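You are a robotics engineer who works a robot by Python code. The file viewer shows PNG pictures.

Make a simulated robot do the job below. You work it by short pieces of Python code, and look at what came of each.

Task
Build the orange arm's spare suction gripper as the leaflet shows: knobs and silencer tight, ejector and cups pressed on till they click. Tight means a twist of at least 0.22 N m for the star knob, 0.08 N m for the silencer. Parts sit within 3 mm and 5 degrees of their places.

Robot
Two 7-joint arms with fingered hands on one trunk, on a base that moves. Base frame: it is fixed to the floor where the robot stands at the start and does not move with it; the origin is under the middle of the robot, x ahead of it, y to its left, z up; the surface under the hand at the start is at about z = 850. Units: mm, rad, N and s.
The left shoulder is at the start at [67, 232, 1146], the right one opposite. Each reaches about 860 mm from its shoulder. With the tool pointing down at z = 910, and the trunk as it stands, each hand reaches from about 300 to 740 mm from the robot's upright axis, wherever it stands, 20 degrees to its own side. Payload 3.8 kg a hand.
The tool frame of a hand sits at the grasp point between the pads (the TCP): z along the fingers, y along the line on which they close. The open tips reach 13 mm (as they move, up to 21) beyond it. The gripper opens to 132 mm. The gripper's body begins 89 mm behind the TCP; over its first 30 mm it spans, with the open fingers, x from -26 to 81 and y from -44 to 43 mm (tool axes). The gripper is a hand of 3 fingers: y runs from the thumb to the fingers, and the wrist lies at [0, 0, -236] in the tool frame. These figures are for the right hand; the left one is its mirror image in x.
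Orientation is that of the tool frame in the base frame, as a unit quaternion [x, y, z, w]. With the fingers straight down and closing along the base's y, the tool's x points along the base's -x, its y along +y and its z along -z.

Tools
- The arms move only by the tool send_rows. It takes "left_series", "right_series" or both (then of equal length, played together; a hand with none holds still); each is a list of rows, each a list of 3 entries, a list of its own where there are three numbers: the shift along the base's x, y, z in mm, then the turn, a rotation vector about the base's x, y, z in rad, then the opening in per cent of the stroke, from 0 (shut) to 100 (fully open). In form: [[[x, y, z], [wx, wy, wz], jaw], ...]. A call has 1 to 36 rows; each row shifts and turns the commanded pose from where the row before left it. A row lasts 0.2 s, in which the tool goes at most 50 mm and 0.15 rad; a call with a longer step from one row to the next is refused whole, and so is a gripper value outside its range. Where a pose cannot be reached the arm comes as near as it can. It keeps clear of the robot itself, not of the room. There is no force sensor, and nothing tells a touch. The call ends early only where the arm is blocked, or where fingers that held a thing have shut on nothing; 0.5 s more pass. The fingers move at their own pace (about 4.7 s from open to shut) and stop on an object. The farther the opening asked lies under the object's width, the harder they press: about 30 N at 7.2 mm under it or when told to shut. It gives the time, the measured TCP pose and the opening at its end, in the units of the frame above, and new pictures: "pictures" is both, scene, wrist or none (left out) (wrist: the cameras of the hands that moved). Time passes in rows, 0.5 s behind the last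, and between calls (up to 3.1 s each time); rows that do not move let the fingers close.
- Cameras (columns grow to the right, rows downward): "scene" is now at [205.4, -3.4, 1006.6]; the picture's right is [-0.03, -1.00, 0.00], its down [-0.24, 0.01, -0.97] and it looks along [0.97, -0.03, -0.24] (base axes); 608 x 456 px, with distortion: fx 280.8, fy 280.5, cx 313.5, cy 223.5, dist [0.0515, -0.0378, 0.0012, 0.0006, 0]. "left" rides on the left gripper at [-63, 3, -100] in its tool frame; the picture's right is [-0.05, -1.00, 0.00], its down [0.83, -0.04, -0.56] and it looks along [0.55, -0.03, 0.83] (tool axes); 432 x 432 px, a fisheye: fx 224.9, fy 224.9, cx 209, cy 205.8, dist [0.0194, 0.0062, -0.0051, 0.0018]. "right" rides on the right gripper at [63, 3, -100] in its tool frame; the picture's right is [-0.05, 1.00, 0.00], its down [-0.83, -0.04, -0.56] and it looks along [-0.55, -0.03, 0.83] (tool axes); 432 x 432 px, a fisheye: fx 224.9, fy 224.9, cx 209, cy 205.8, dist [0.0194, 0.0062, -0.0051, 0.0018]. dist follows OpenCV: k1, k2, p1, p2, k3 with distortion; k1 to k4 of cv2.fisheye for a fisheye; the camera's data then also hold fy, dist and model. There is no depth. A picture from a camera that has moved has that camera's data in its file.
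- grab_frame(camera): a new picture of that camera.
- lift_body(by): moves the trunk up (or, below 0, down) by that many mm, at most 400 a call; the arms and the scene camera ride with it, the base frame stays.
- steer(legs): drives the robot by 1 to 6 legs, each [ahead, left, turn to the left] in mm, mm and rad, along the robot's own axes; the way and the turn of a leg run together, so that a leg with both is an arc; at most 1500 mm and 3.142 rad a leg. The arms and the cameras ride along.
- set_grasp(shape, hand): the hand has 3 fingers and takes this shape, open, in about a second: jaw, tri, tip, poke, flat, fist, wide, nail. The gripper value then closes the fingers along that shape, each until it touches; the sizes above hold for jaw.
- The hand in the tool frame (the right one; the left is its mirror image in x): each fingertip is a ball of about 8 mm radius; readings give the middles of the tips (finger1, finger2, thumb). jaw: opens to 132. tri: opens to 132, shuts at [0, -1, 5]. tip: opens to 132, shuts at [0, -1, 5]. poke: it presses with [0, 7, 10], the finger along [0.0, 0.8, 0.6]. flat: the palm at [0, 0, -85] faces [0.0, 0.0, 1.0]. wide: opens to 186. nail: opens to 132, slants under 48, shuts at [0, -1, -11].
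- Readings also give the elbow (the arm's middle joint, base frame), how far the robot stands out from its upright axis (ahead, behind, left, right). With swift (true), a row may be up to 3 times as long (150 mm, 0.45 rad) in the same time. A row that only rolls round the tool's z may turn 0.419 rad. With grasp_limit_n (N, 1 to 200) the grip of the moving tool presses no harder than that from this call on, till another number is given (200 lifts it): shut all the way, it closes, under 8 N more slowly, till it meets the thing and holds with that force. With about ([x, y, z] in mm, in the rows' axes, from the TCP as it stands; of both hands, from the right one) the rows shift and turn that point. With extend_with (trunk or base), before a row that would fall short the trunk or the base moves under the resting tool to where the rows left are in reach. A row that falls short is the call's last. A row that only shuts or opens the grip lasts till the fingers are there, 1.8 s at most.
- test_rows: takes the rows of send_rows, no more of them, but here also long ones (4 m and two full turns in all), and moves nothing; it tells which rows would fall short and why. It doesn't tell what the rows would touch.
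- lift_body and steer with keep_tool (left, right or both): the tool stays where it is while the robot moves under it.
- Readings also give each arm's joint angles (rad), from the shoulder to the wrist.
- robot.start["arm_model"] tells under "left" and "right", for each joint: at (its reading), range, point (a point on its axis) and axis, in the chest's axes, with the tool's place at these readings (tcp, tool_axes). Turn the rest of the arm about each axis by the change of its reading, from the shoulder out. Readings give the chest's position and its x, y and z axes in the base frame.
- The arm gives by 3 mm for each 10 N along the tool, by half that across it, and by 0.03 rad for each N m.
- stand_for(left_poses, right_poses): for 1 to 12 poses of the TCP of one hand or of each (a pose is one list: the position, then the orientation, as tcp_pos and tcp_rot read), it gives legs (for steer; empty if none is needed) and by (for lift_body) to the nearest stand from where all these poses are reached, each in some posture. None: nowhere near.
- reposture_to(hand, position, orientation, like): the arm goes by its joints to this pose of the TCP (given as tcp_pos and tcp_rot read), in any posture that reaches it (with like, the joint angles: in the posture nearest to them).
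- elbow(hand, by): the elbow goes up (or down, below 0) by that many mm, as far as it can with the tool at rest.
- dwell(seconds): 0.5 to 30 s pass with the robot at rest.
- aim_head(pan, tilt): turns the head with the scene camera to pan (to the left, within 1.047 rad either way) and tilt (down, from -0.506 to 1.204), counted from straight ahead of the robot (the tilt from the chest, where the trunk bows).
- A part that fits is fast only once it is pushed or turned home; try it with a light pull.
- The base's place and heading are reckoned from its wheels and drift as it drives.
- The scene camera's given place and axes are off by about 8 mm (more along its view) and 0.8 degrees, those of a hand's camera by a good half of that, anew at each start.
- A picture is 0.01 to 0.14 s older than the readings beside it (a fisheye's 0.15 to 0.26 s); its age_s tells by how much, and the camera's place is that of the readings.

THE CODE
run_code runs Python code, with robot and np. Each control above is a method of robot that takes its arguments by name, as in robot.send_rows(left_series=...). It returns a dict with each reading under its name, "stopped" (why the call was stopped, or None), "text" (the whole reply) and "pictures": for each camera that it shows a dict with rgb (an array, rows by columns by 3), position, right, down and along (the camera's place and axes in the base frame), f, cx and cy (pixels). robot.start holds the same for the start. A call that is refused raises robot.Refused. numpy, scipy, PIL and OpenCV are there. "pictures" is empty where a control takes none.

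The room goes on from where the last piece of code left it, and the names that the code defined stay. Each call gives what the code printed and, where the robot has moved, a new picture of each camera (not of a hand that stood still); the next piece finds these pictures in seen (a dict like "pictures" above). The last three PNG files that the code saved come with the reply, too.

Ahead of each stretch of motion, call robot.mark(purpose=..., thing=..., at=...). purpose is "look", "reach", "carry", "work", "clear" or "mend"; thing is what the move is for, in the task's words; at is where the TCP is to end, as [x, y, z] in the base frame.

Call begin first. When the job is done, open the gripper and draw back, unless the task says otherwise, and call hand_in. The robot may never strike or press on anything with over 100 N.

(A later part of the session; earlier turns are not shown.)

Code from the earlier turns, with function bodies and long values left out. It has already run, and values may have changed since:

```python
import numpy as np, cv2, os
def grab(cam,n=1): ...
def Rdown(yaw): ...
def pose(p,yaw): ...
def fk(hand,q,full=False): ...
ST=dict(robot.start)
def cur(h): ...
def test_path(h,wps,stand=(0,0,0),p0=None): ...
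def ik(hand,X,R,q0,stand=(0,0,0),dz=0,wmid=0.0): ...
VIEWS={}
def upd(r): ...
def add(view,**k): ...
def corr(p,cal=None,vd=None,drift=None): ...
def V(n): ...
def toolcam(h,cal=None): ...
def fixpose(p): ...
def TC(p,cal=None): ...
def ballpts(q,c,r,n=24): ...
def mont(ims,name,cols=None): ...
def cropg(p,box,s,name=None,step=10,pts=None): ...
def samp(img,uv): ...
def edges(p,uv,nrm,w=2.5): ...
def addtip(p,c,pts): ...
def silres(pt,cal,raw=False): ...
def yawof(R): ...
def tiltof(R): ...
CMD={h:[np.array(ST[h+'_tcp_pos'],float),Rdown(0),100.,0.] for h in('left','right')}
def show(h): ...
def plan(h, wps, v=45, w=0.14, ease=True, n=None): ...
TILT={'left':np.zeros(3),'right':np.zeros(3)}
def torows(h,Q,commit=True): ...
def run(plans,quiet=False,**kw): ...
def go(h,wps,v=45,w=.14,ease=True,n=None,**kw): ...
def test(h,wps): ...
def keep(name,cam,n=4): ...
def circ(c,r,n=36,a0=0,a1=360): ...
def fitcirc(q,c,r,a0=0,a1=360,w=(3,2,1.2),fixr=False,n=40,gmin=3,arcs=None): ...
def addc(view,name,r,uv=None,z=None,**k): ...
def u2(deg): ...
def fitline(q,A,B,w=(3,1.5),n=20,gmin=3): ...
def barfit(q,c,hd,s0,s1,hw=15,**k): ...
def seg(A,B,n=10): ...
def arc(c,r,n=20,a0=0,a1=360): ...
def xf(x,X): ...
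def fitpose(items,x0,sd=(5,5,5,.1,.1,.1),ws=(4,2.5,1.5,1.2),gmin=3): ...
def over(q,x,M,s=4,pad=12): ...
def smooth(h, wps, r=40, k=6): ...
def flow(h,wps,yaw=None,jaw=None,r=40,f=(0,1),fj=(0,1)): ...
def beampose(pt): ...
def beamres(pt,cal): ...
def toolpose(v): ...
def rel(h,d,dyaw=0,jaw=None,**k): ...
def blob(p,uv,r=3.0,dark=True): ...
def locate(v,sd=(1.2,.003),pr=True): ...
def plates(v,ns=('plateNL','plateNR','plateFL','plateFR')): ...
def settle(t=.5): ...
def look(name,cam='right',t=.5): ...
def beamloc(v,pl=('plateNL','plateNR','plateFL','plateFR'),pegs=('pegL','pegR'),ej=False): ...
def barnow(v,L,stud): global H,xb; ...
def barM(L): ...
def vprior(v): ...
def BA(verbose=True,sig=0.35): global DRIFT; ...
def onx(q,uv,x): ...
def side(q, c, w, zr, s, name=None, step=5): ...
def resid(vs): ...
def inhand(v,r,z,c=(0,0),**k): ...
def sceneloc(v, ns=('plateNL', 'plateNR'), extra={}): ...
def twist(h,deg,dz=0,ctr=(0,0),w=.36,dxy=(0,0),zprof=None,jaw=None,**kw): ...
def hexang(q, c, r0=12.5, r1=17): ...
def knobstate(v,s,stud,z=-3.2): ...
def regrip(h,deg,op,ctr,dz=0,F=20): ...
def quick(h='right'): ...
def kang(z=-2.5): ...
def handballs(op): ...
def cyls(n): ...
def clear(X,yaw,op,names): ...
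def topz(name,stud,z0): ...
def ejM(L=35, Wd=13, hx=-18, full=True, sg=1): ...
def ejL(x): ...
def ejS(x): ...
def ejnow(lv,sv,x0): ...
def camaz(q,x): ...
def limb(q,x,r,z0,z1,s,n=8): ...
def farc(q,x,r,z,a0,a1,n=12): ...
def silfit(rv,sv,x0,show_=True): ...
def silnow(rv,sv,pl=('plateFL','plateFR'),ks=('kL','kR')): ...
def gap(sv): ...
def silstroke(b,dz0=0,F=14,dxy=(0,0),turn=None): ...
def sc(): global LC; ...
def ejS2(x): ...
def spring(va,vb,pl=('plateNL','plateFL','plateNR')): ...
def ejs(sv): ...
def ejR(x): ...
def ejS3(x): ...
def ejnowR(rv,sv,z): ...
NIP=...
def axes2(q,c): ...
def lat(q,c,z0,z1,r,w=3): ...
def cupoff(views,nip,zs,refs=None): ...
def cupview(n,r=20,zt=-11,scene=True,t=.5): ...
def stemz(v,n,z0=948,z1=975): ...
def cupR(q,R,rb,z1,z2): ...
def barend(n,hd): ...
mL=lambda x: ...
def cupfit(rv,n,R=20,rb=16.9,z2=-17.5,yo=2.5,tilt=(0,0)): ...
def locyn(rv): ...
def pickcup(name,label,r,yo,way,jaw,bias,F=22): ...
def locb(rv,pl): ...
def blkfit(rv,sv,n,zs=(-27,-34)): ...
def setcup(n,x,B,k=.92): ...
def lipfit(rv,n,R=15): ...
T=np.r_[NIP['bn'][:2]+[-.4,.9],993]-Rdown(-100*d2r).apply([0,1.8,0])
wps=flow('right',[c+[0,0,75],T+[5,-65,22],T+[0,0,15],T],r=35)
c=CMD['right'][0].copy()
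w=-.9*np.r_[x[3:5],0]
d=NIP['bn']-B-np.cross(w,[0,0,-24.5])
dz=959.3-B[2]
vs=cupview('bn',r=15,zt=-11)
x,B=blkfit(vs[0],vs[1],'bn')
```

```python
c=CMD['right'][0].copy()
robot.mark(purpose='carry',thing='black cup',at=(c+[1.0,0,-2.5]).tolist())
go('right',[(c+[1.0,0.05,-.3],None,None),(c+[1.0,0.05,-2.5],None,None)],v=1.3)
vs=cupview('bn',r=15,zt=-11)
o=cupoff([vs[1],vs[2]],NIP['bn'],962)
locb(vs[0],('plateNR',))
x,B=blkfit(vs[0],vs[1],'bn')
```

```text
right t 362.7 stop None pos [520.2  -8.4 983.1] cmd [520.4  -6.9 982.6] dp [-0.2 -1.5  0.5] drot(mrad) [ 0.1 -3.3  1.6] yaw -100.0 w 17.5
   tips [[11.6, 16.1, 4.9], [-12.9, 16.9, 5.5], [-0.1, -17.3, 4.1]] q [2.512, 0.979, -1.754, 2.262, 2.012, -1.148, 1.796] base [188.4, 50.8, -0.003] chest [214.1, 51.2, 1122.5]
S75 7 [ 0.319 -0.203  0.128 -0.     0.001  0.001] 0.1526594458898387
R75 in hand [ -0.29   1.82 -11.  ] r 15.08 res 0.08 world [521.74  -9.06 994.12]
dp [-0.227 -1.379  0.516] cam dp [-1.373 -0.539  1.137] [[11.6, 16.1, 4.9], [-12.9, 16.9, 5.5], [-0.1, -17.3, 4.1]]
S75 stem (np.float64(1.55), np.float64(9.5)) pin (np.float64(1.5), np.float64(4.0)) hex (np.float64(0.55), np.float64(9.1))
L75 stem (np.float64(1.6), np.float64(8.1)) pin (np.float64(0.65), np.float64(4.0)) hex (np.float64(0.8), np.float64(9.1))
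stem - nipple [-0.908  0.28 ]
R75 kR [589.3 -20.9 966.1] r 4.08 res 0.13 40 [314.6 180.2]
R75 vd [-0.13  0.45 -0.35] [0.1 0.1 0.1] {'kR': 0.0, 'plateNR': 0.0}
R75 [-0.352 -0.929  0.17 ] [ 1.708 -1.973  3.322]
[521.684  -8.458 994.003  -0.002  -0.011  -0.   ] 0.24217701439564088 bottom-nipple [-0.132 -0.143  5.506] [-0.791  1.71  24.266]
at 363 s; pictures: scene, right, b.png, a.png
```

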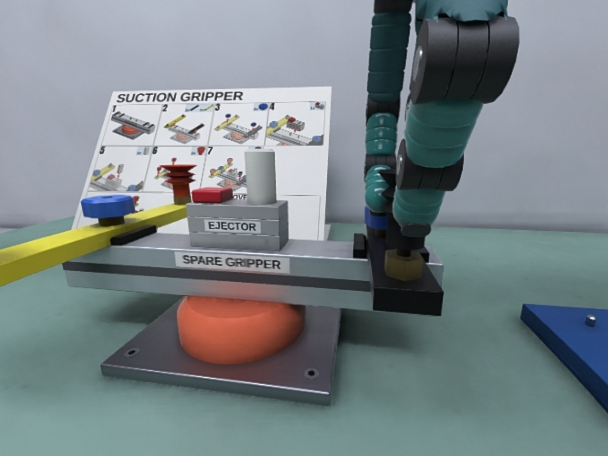

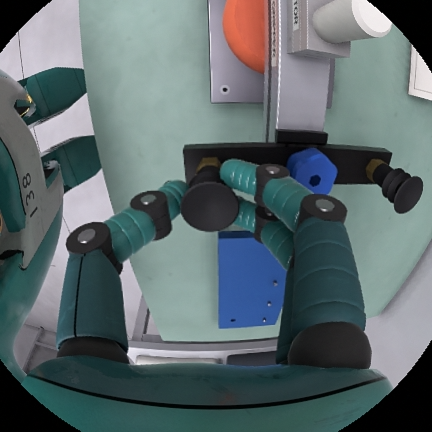

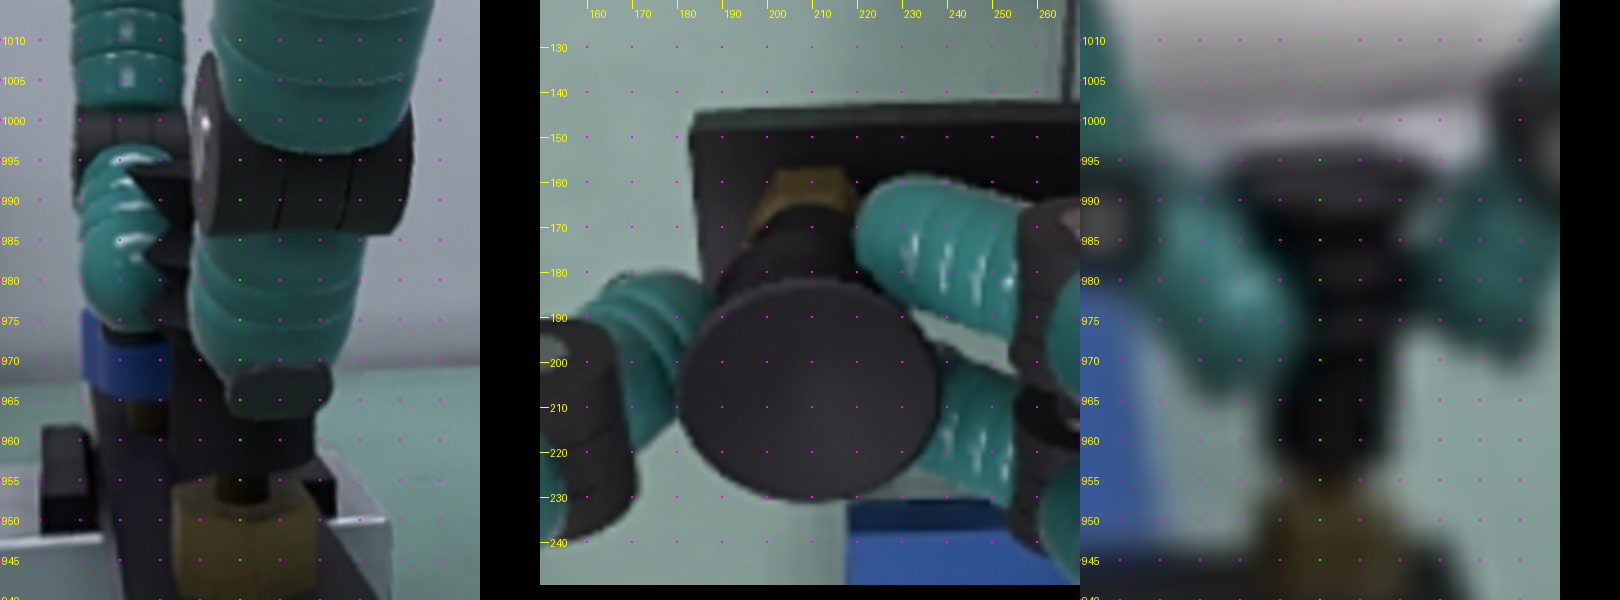

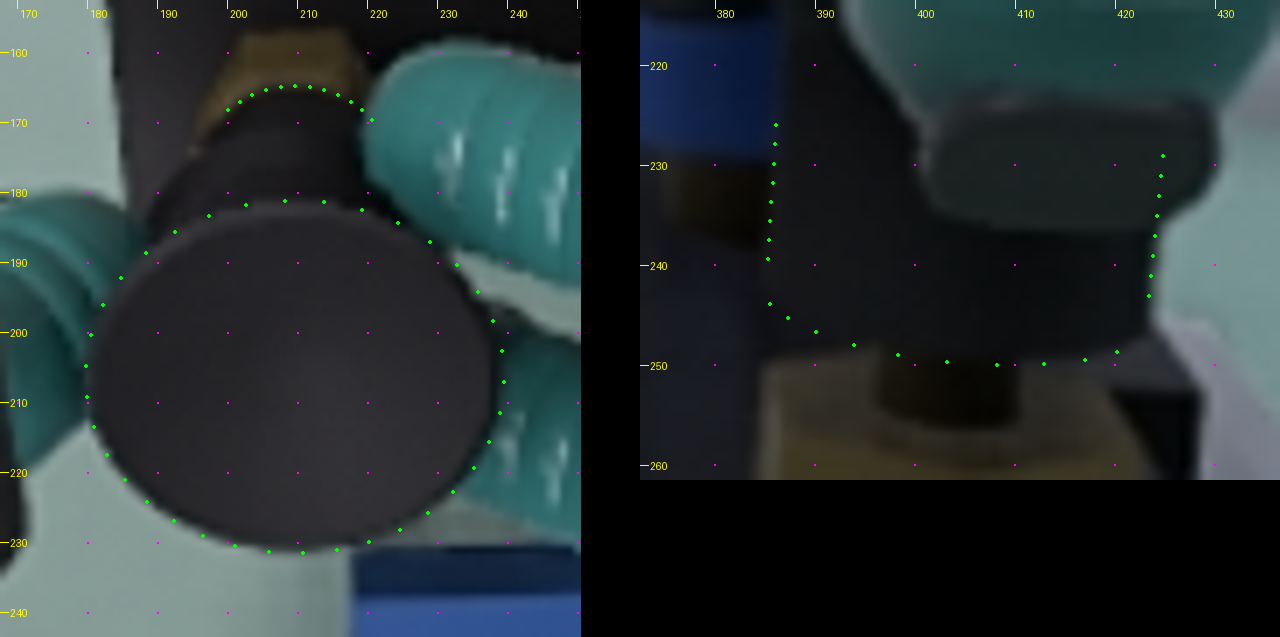

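```python
assert B[2]<960.8
c=CMD['right'][0].copy();d=.6*(NIP['bn']-B)+[.15,0,0]
G=c+[d[0],d[1],952.8-B[2]-6.3];print(G)
robot.mark(purpose='work',thing='black cup (press on till it clicks)',at=G.tolist())
go('right',[(G,None,None)],v=2.5,grasp_limit_n=28)
vs=cupview('bn',r=15,zt=-11);locb(vs[0],('plateNR',));lipfit(vs[0],'bn')
zp=toolpose(vs[0])[0][2];print('zp',zp)
x,B=blkfit(vs[0],vs[1],'bn')
```

```text
[520.656  -6.835 970.578]
right t 365.0 stop None pos [520.   -8.  975.5] cmd [520.7  -6.8 970.6] dp [-0.7 -1.2  4.9] drot(mrad) [ 2.9 -3.6  0.4] yaw -100.0 w 18.1
   tips [[12.1, 14.9, 4.8], [-11.8, 16.3, 3.4], [0.4, -15.8, 3.3]] q [2.498, 0.972, -1.761, 2.267, 1.988, -1.136, 1.808] base [188.4, 50.8, -0.003] chest [213.8, 51.1, 1122.6]
S76 7 [ 0.537 -0.181  0.076  0.     0.002  0.001] 0.14694516201433316
R76 in hand [ -1.13   2.11 -11.  ] r 15.32 res 0.07 world [521.66  -9.67 986.51]
dp [-0.656 -1.165  4.922] cam dp [-1.318 -0.658  6.146] [[12.1, 14.9, 4.8], [-11.8, 16.3, 3.4], [0.4, -15.8, 3.3]]
R76 kR [588.4 -20.6 966.1] r 4.04 res 0.13 40 [318.4 185.4]
R76 vd [0.51 0.39 0.16] [0.  0.1 0.3] {'kR': 0.1, 'plateNR': 0.0}
R76 [-0.142 -0.772  5.084] [ 2.93  -3.427  0.713]
lip [522.346  -8.429 987.973]
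zp 975.6619352472401
[522.486  -8.36  987.988  -0.008  -0.     -0.   ] 0.171960663106358 bottom-nipple [ 0.3   -0.235 -0.511] [-1.13   1.75  23.187]
at 366 s; pictures: scene, right, b.png, a.png
```

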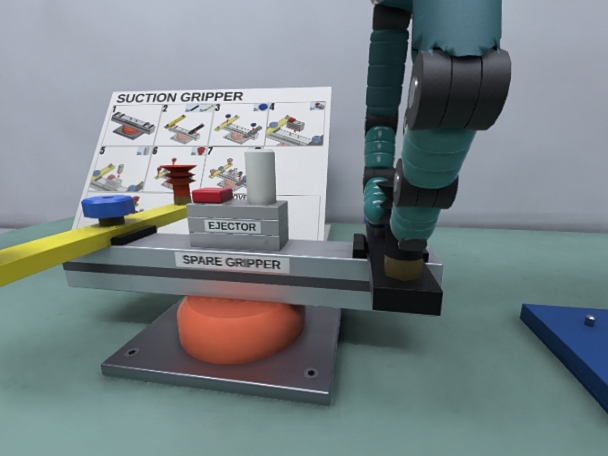

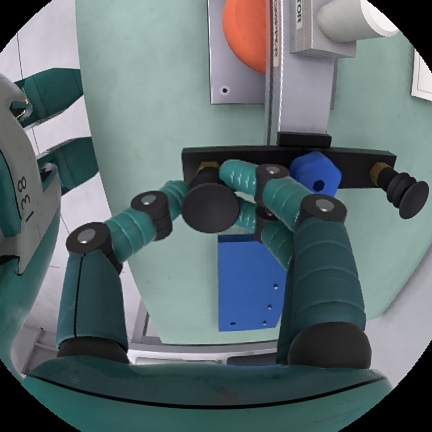

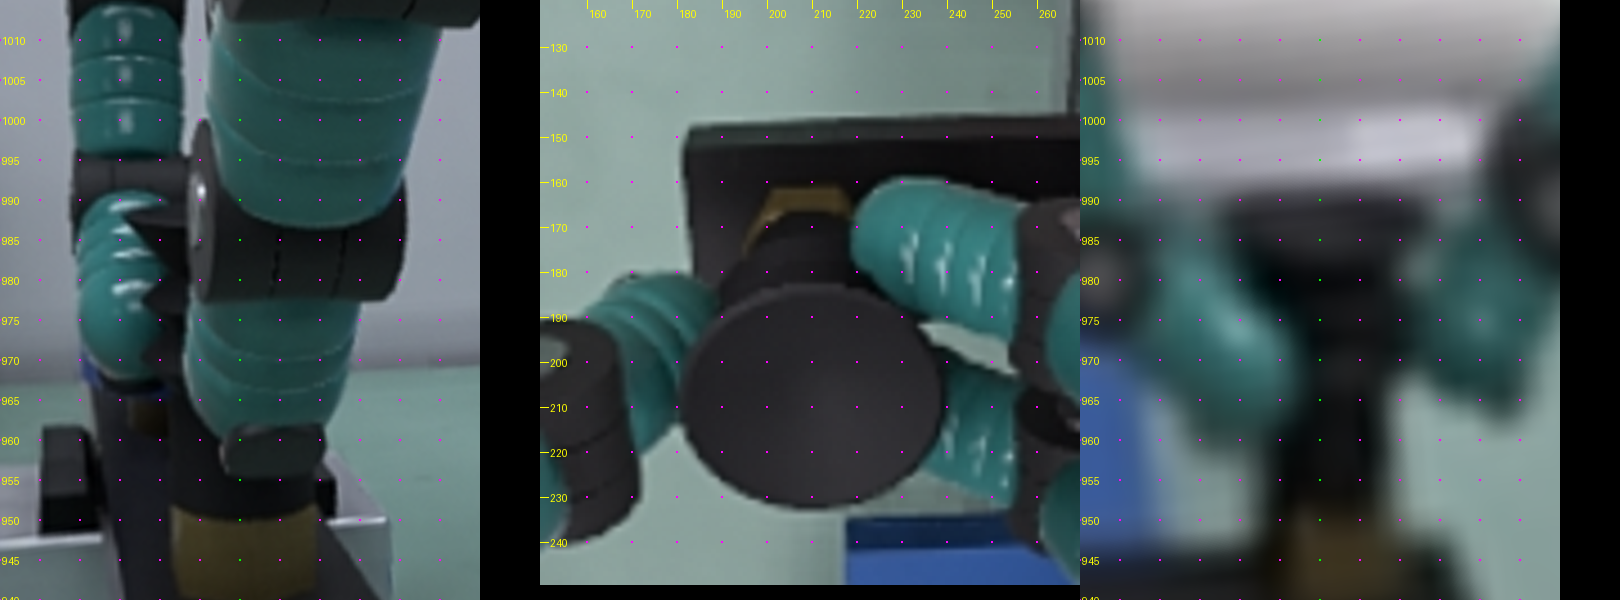

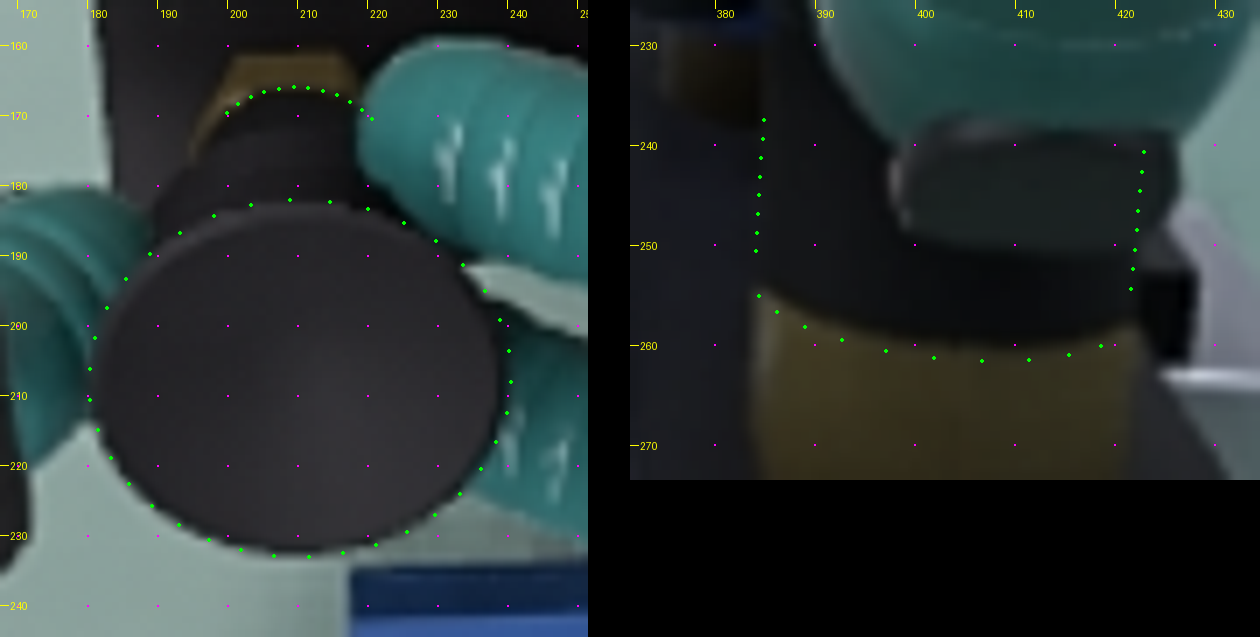

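```python
c=CMD['right'][0].copy()
robot.mark(purpose='work',thing='black cup (light pull check)',at=[float(c[0]),float(c[1]),float(zp+3.2)])
go('right',[([c[0],c[1],zp+3.2],None,None)],v=3.5)
vs=cupview('bn',r=15,zt=-11);locb(vs[0],('plateNR',));lipfit(vs[0],'bn')
x,B=blkfit(vs[0],vs[1],'bn')
```

```text
right t 366.7 stop None pos [520.   -6.5 975.7] cmd [520.7  -6.8 978.9] dp [-0.7  0.3 -3.2] drot(mrad) [ 0.3 -0.5  1.7] yaw -100.0 w 17.8
   tips [[11.4, 16.0, 5.6], [-11.8, 16.3, 3.4], [-0.1, -17.3, 4.2]] q [2.498, 0.977, -1.758, 2.267, 1.997, -1.141, 1.801] base [188.4, 50.9, -0.003] chest [215.9, 52.5, 1122.2]
S77 7 [ 0.626 -0.171  0.058 -0.     0.001  0.001] 1.31297225766059
R77 in hand [ -0.17   2.03 -11.  ] r 15.12 res 0.07 world [521.79  -7.17 986.72]
dp [-0.656  0.335 -3.162] cam dp [-0.749 -1.834 -2.346] [[11.4, 16.0, 5.6], [-11.8, 16.3, 3.4], [-0.1, -17.3, 4.2]]
R77 kR [588.1 -18.2 966.1] r 3.94 res 0.08 40 [317.9 184.4]
R77 vd [ 0.33 -1.21  1.22] [-0.3  0.1 -0.1] {'kR': 0.1, 'plateNR': 0.1}
R77 [-0.321 -0.875 -1.945] [ 0.066 -0.459  1.58 ]
lip [522.126  -8.385 987.929]
[522.267  -8.019 988.629  -0.008   0.     -0.   ] 0.25888432831490155 bottom-nipple [0.052 0.09  0.13 ] [-0.654  1.655 23.805]
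at 367 s; pictures: scene, b.png, a.png
```

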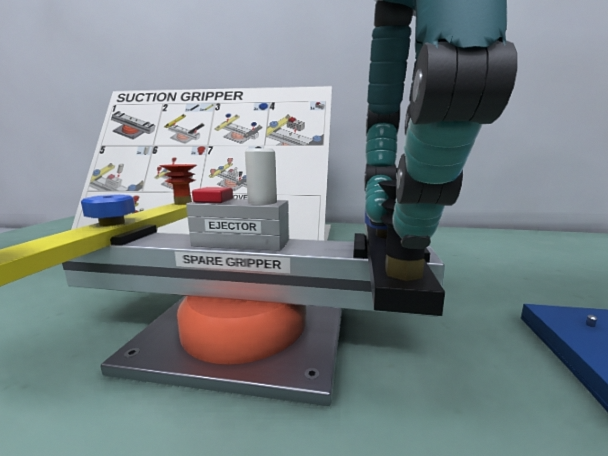

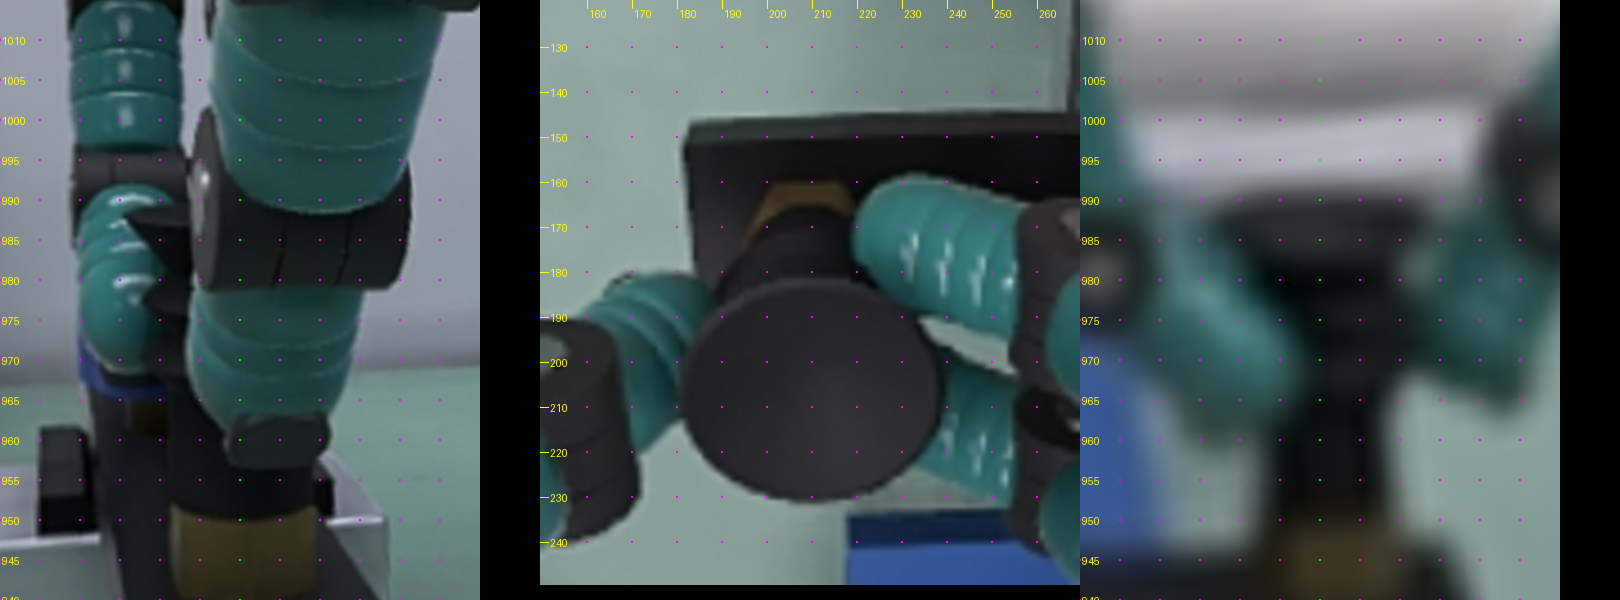

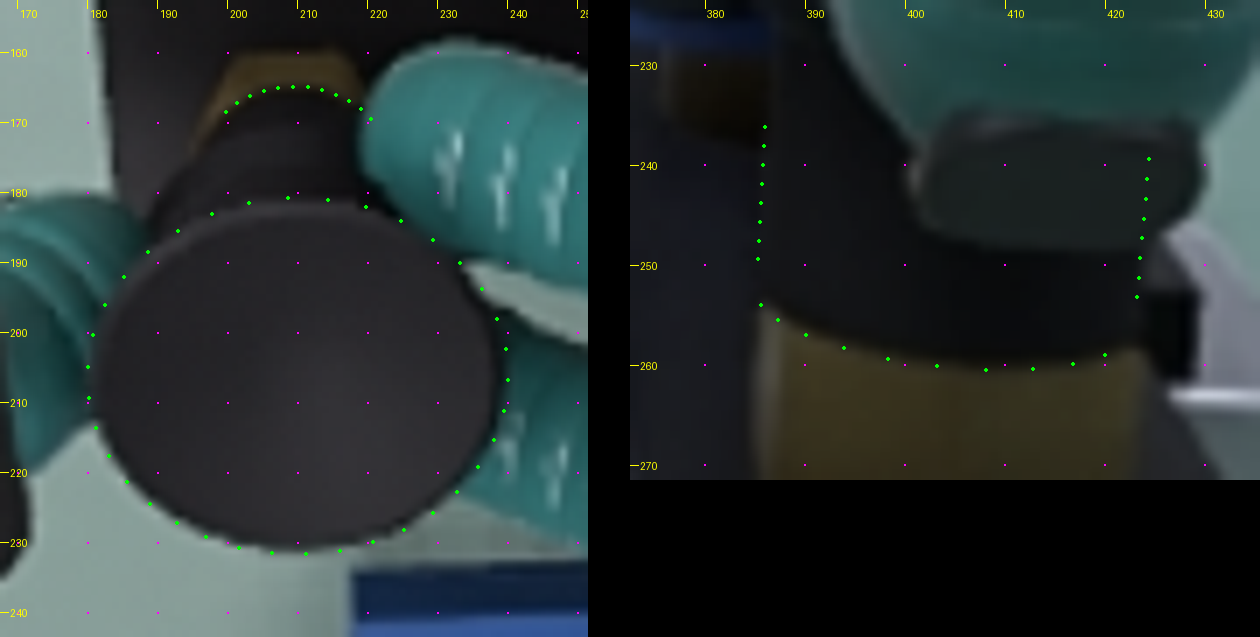

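```python
c=CMD['right'][0].copy();E=[545,-170,1070]
robot.mark(purpose='clear',thing='black cup',at=E)
go('right',[(None,None,36)],ease=False)
print(ST['right_fingertips'])
assert min(abs(t[1]) for t in ST['right_fingertips'])>27
TILT['right']=np.zeros(3)
go('right',flow('right',[c+[0,0,70],E],jaw=65,r=30,fj=(.3,1)))
robot.dwell(seconds=.5) if False else None
keep('SF','scene');sceneloc('SF');print(ejs('SF'))
keep('LF','left');keep('RF','right')
mont([side(V('SF'),NIP[n],30,(935,1000),7) for n in ('yf','bf','bn')],'a.png')
mont([cropg(VIEWS['LF'],(0,0,432,432),1.8),cropg(VIEWS['RF'],(0,0,432,432),1.8)],'b.png')
```

```text
right t 368.5 stop None pos [520.1  -8.1 980.2] cmd [520.7  -6.8 978.9] dp [-0.6 -1.3  1.3] drot(mrad) [ 1.6 -2.1  3.2] yaw -100.0 w 48.2
   tips [[11.8, 32.1, 5.0], [-12.6, 31.2, 4.2], [-0.2, -33.0, 4.1]] q [2.503, 0.981, -1.754, 2.265, 2.002, -1.147, 1.799] base [188.4, 50.8, -0.003] chest [215.5, 52.1, 1122.3]
[[11.8, 32.1, 5.0], [-12.6, 31.2, 4.2], [-0.2, -33.0, 4.1]]
right t 370.5 stop None pos [ 542.8 -170.7 1070.8] cmd [ 545. -170. 1070.] dp [-2.2 -0.7  0.8] drot(mrad) [ 2.8 -0.2  0.4] yaw -100.0 w 82.6
   tips [[12.1, 49.7, 5.2], [-12.4, 51.4, 4.9], [-0.5, -50.9, 3.3]] q [2.562, 1.543, -1.719, 2.22, 2.142, -1.552, 1.304] base [188.4, 50.8, -0.003] chest [214.1, 52.9, 1122.6]
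SF 7 [ 0.034  0.081  0.059 -0.002 -0.    -0.   ] 0.14660166483250237
SF label shift from seated [[0.04, 0.23, 0.02], [0.06, 0.29, 0.09]]
None
at 370 s; pictures: scene, right, a.png, b.png
```

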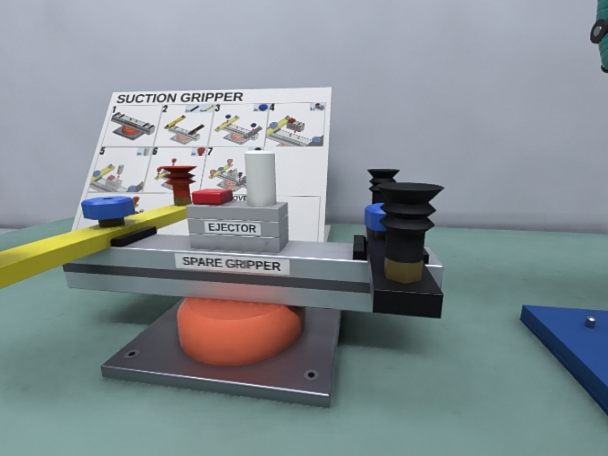

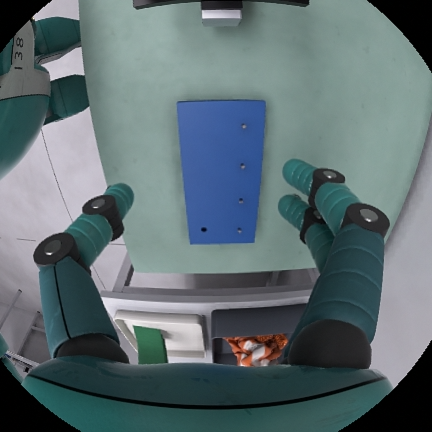

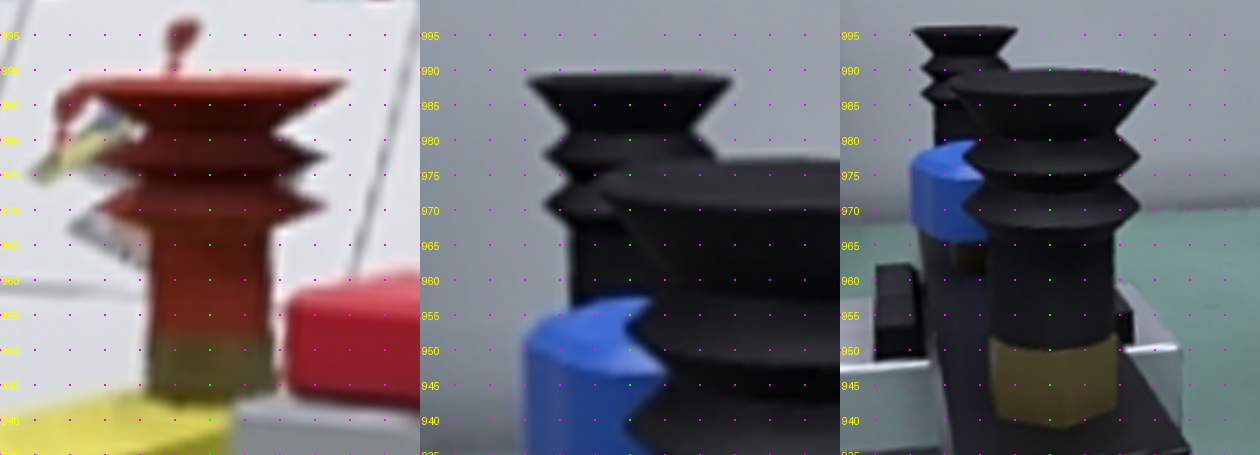

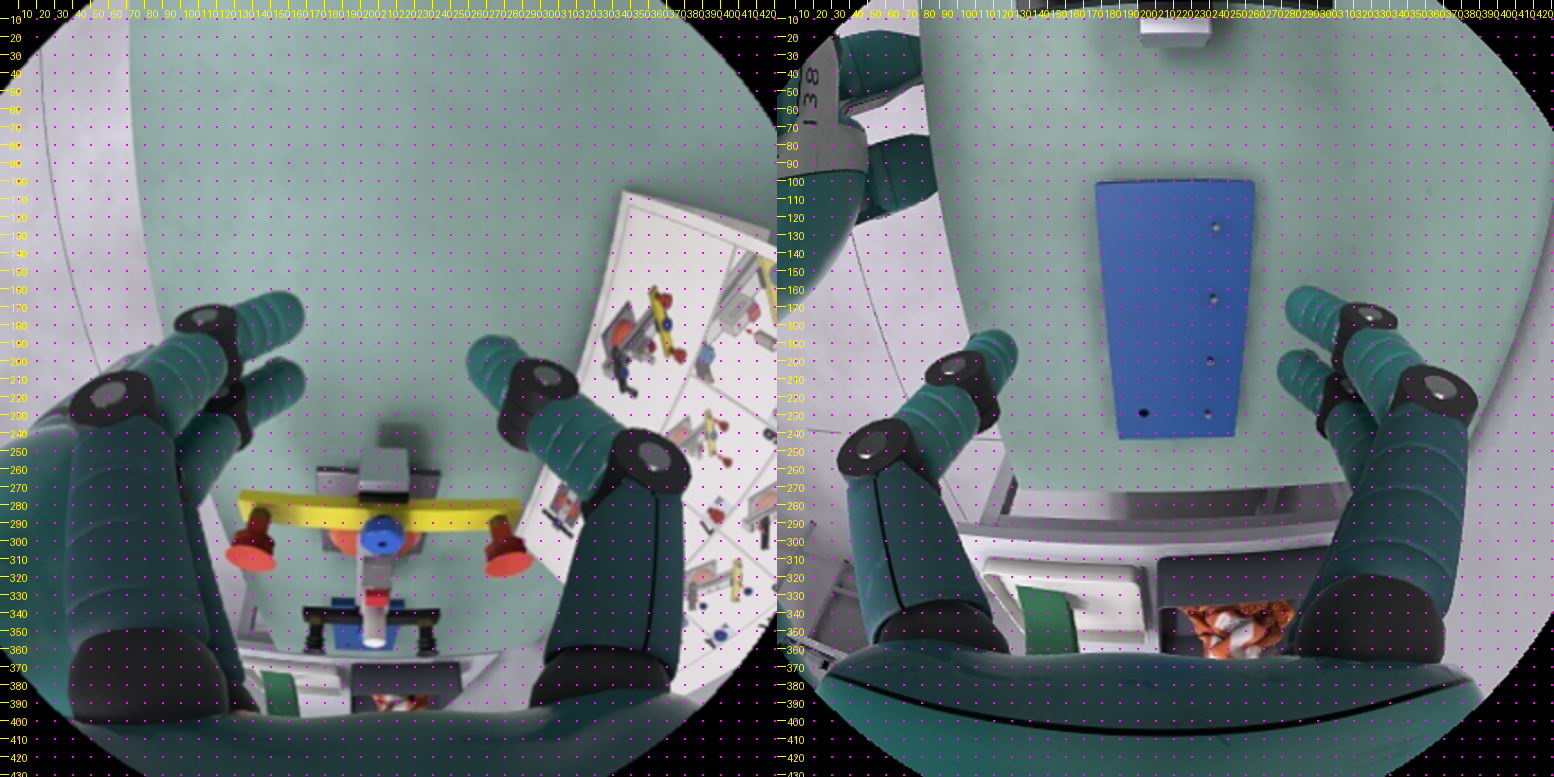

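```python
from PIL import Image
print(list(VIEWS.keys())[:30])
def z(im,box,s):
    return Image.fromarray(np.asarray(im).astype(np.uint8)).crop(box).resize((int((box[2]-box[0])*s),int((box[3]-box[1])*s)),Image.LANCZOS)
z(VIEWS['SF']['rgb'],(70,80,340,250),5).save('a.png')
z(VIEWS['LF']['rgb'],(110,90,432,400),4).save('b.png')
k=[k for k in VIEWS if k.startswith('S')][:3]
im=Image.new('RGB',(608*len(k),456))
for i,n in enumerate(k): im.paste(Image.fromarray(np.asarray(VIEWS[n]['rgb']).astype(np.uint8)),(608*i,0))
im.save('c.png')
```

```text
['S0', 'R0', 'L0', 'S1', 'R1', 'L1', 'R2', 'R3', 'L2', 'S2', 'R4', 'R5', 'R6', 'S3', 'L3', 'R7', 'R8', 'R9', 'R10', 'S4', 'R11', 'S5', 'R12', 'R13', 'S6', 'R14', 'S7', 'R15', 'S8', 'R16']
at 370 s; pictures: a.png, b.png, c.png
```

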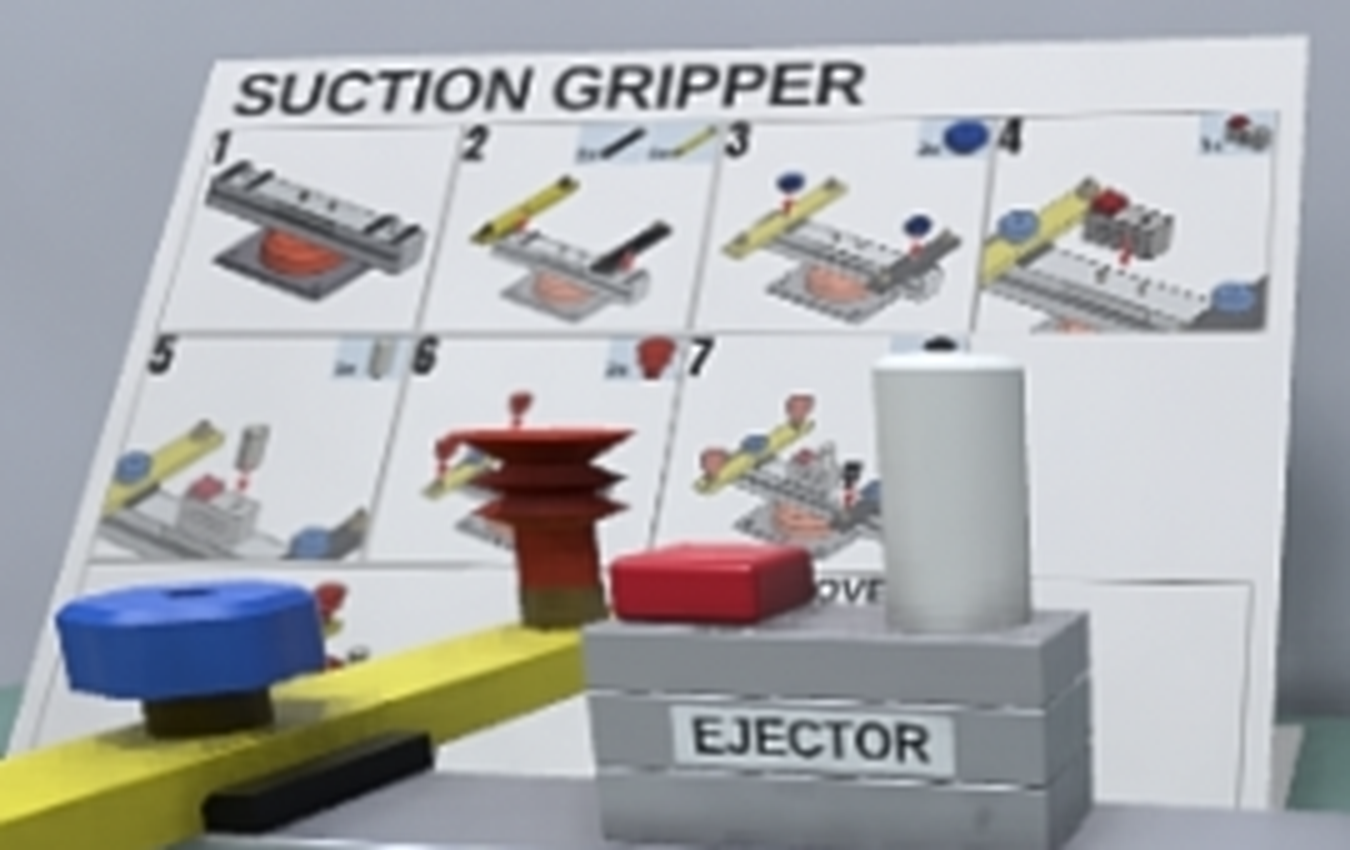

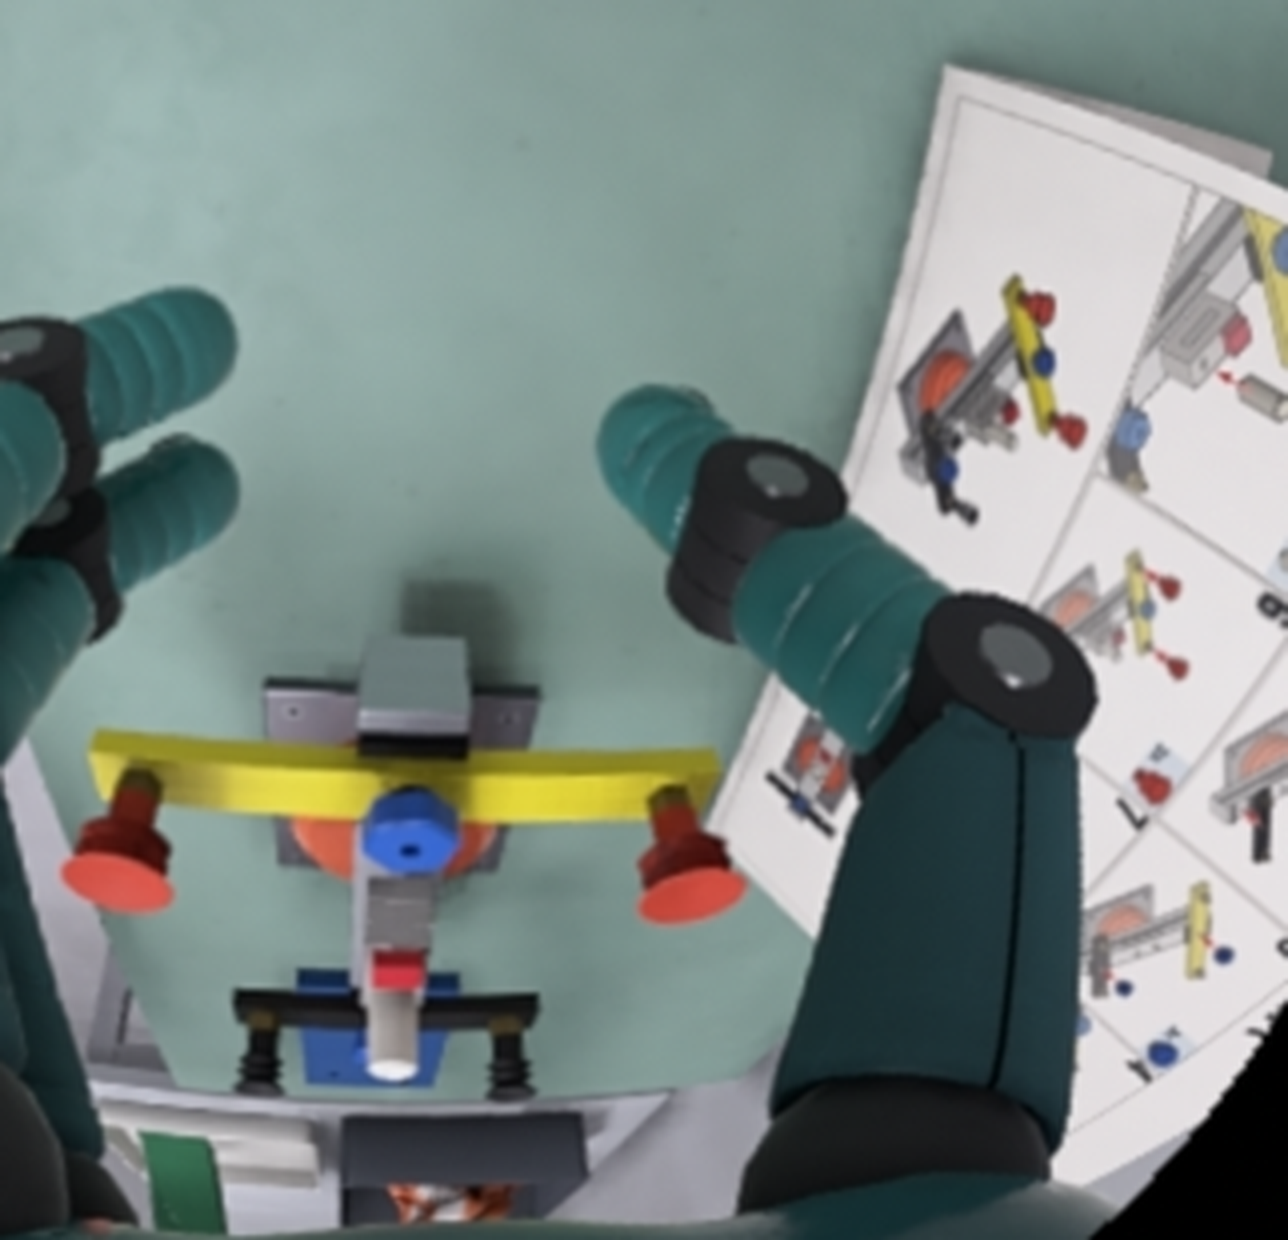

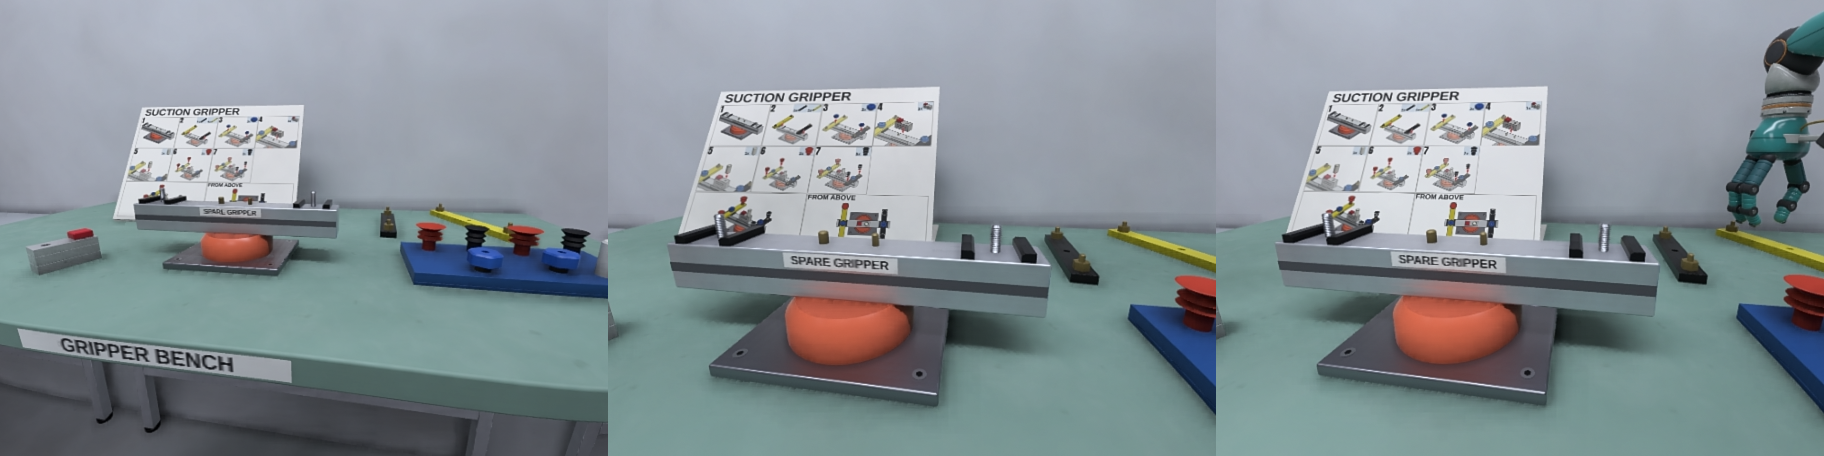

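Request:
hand_in()

```text
Handed in.
```

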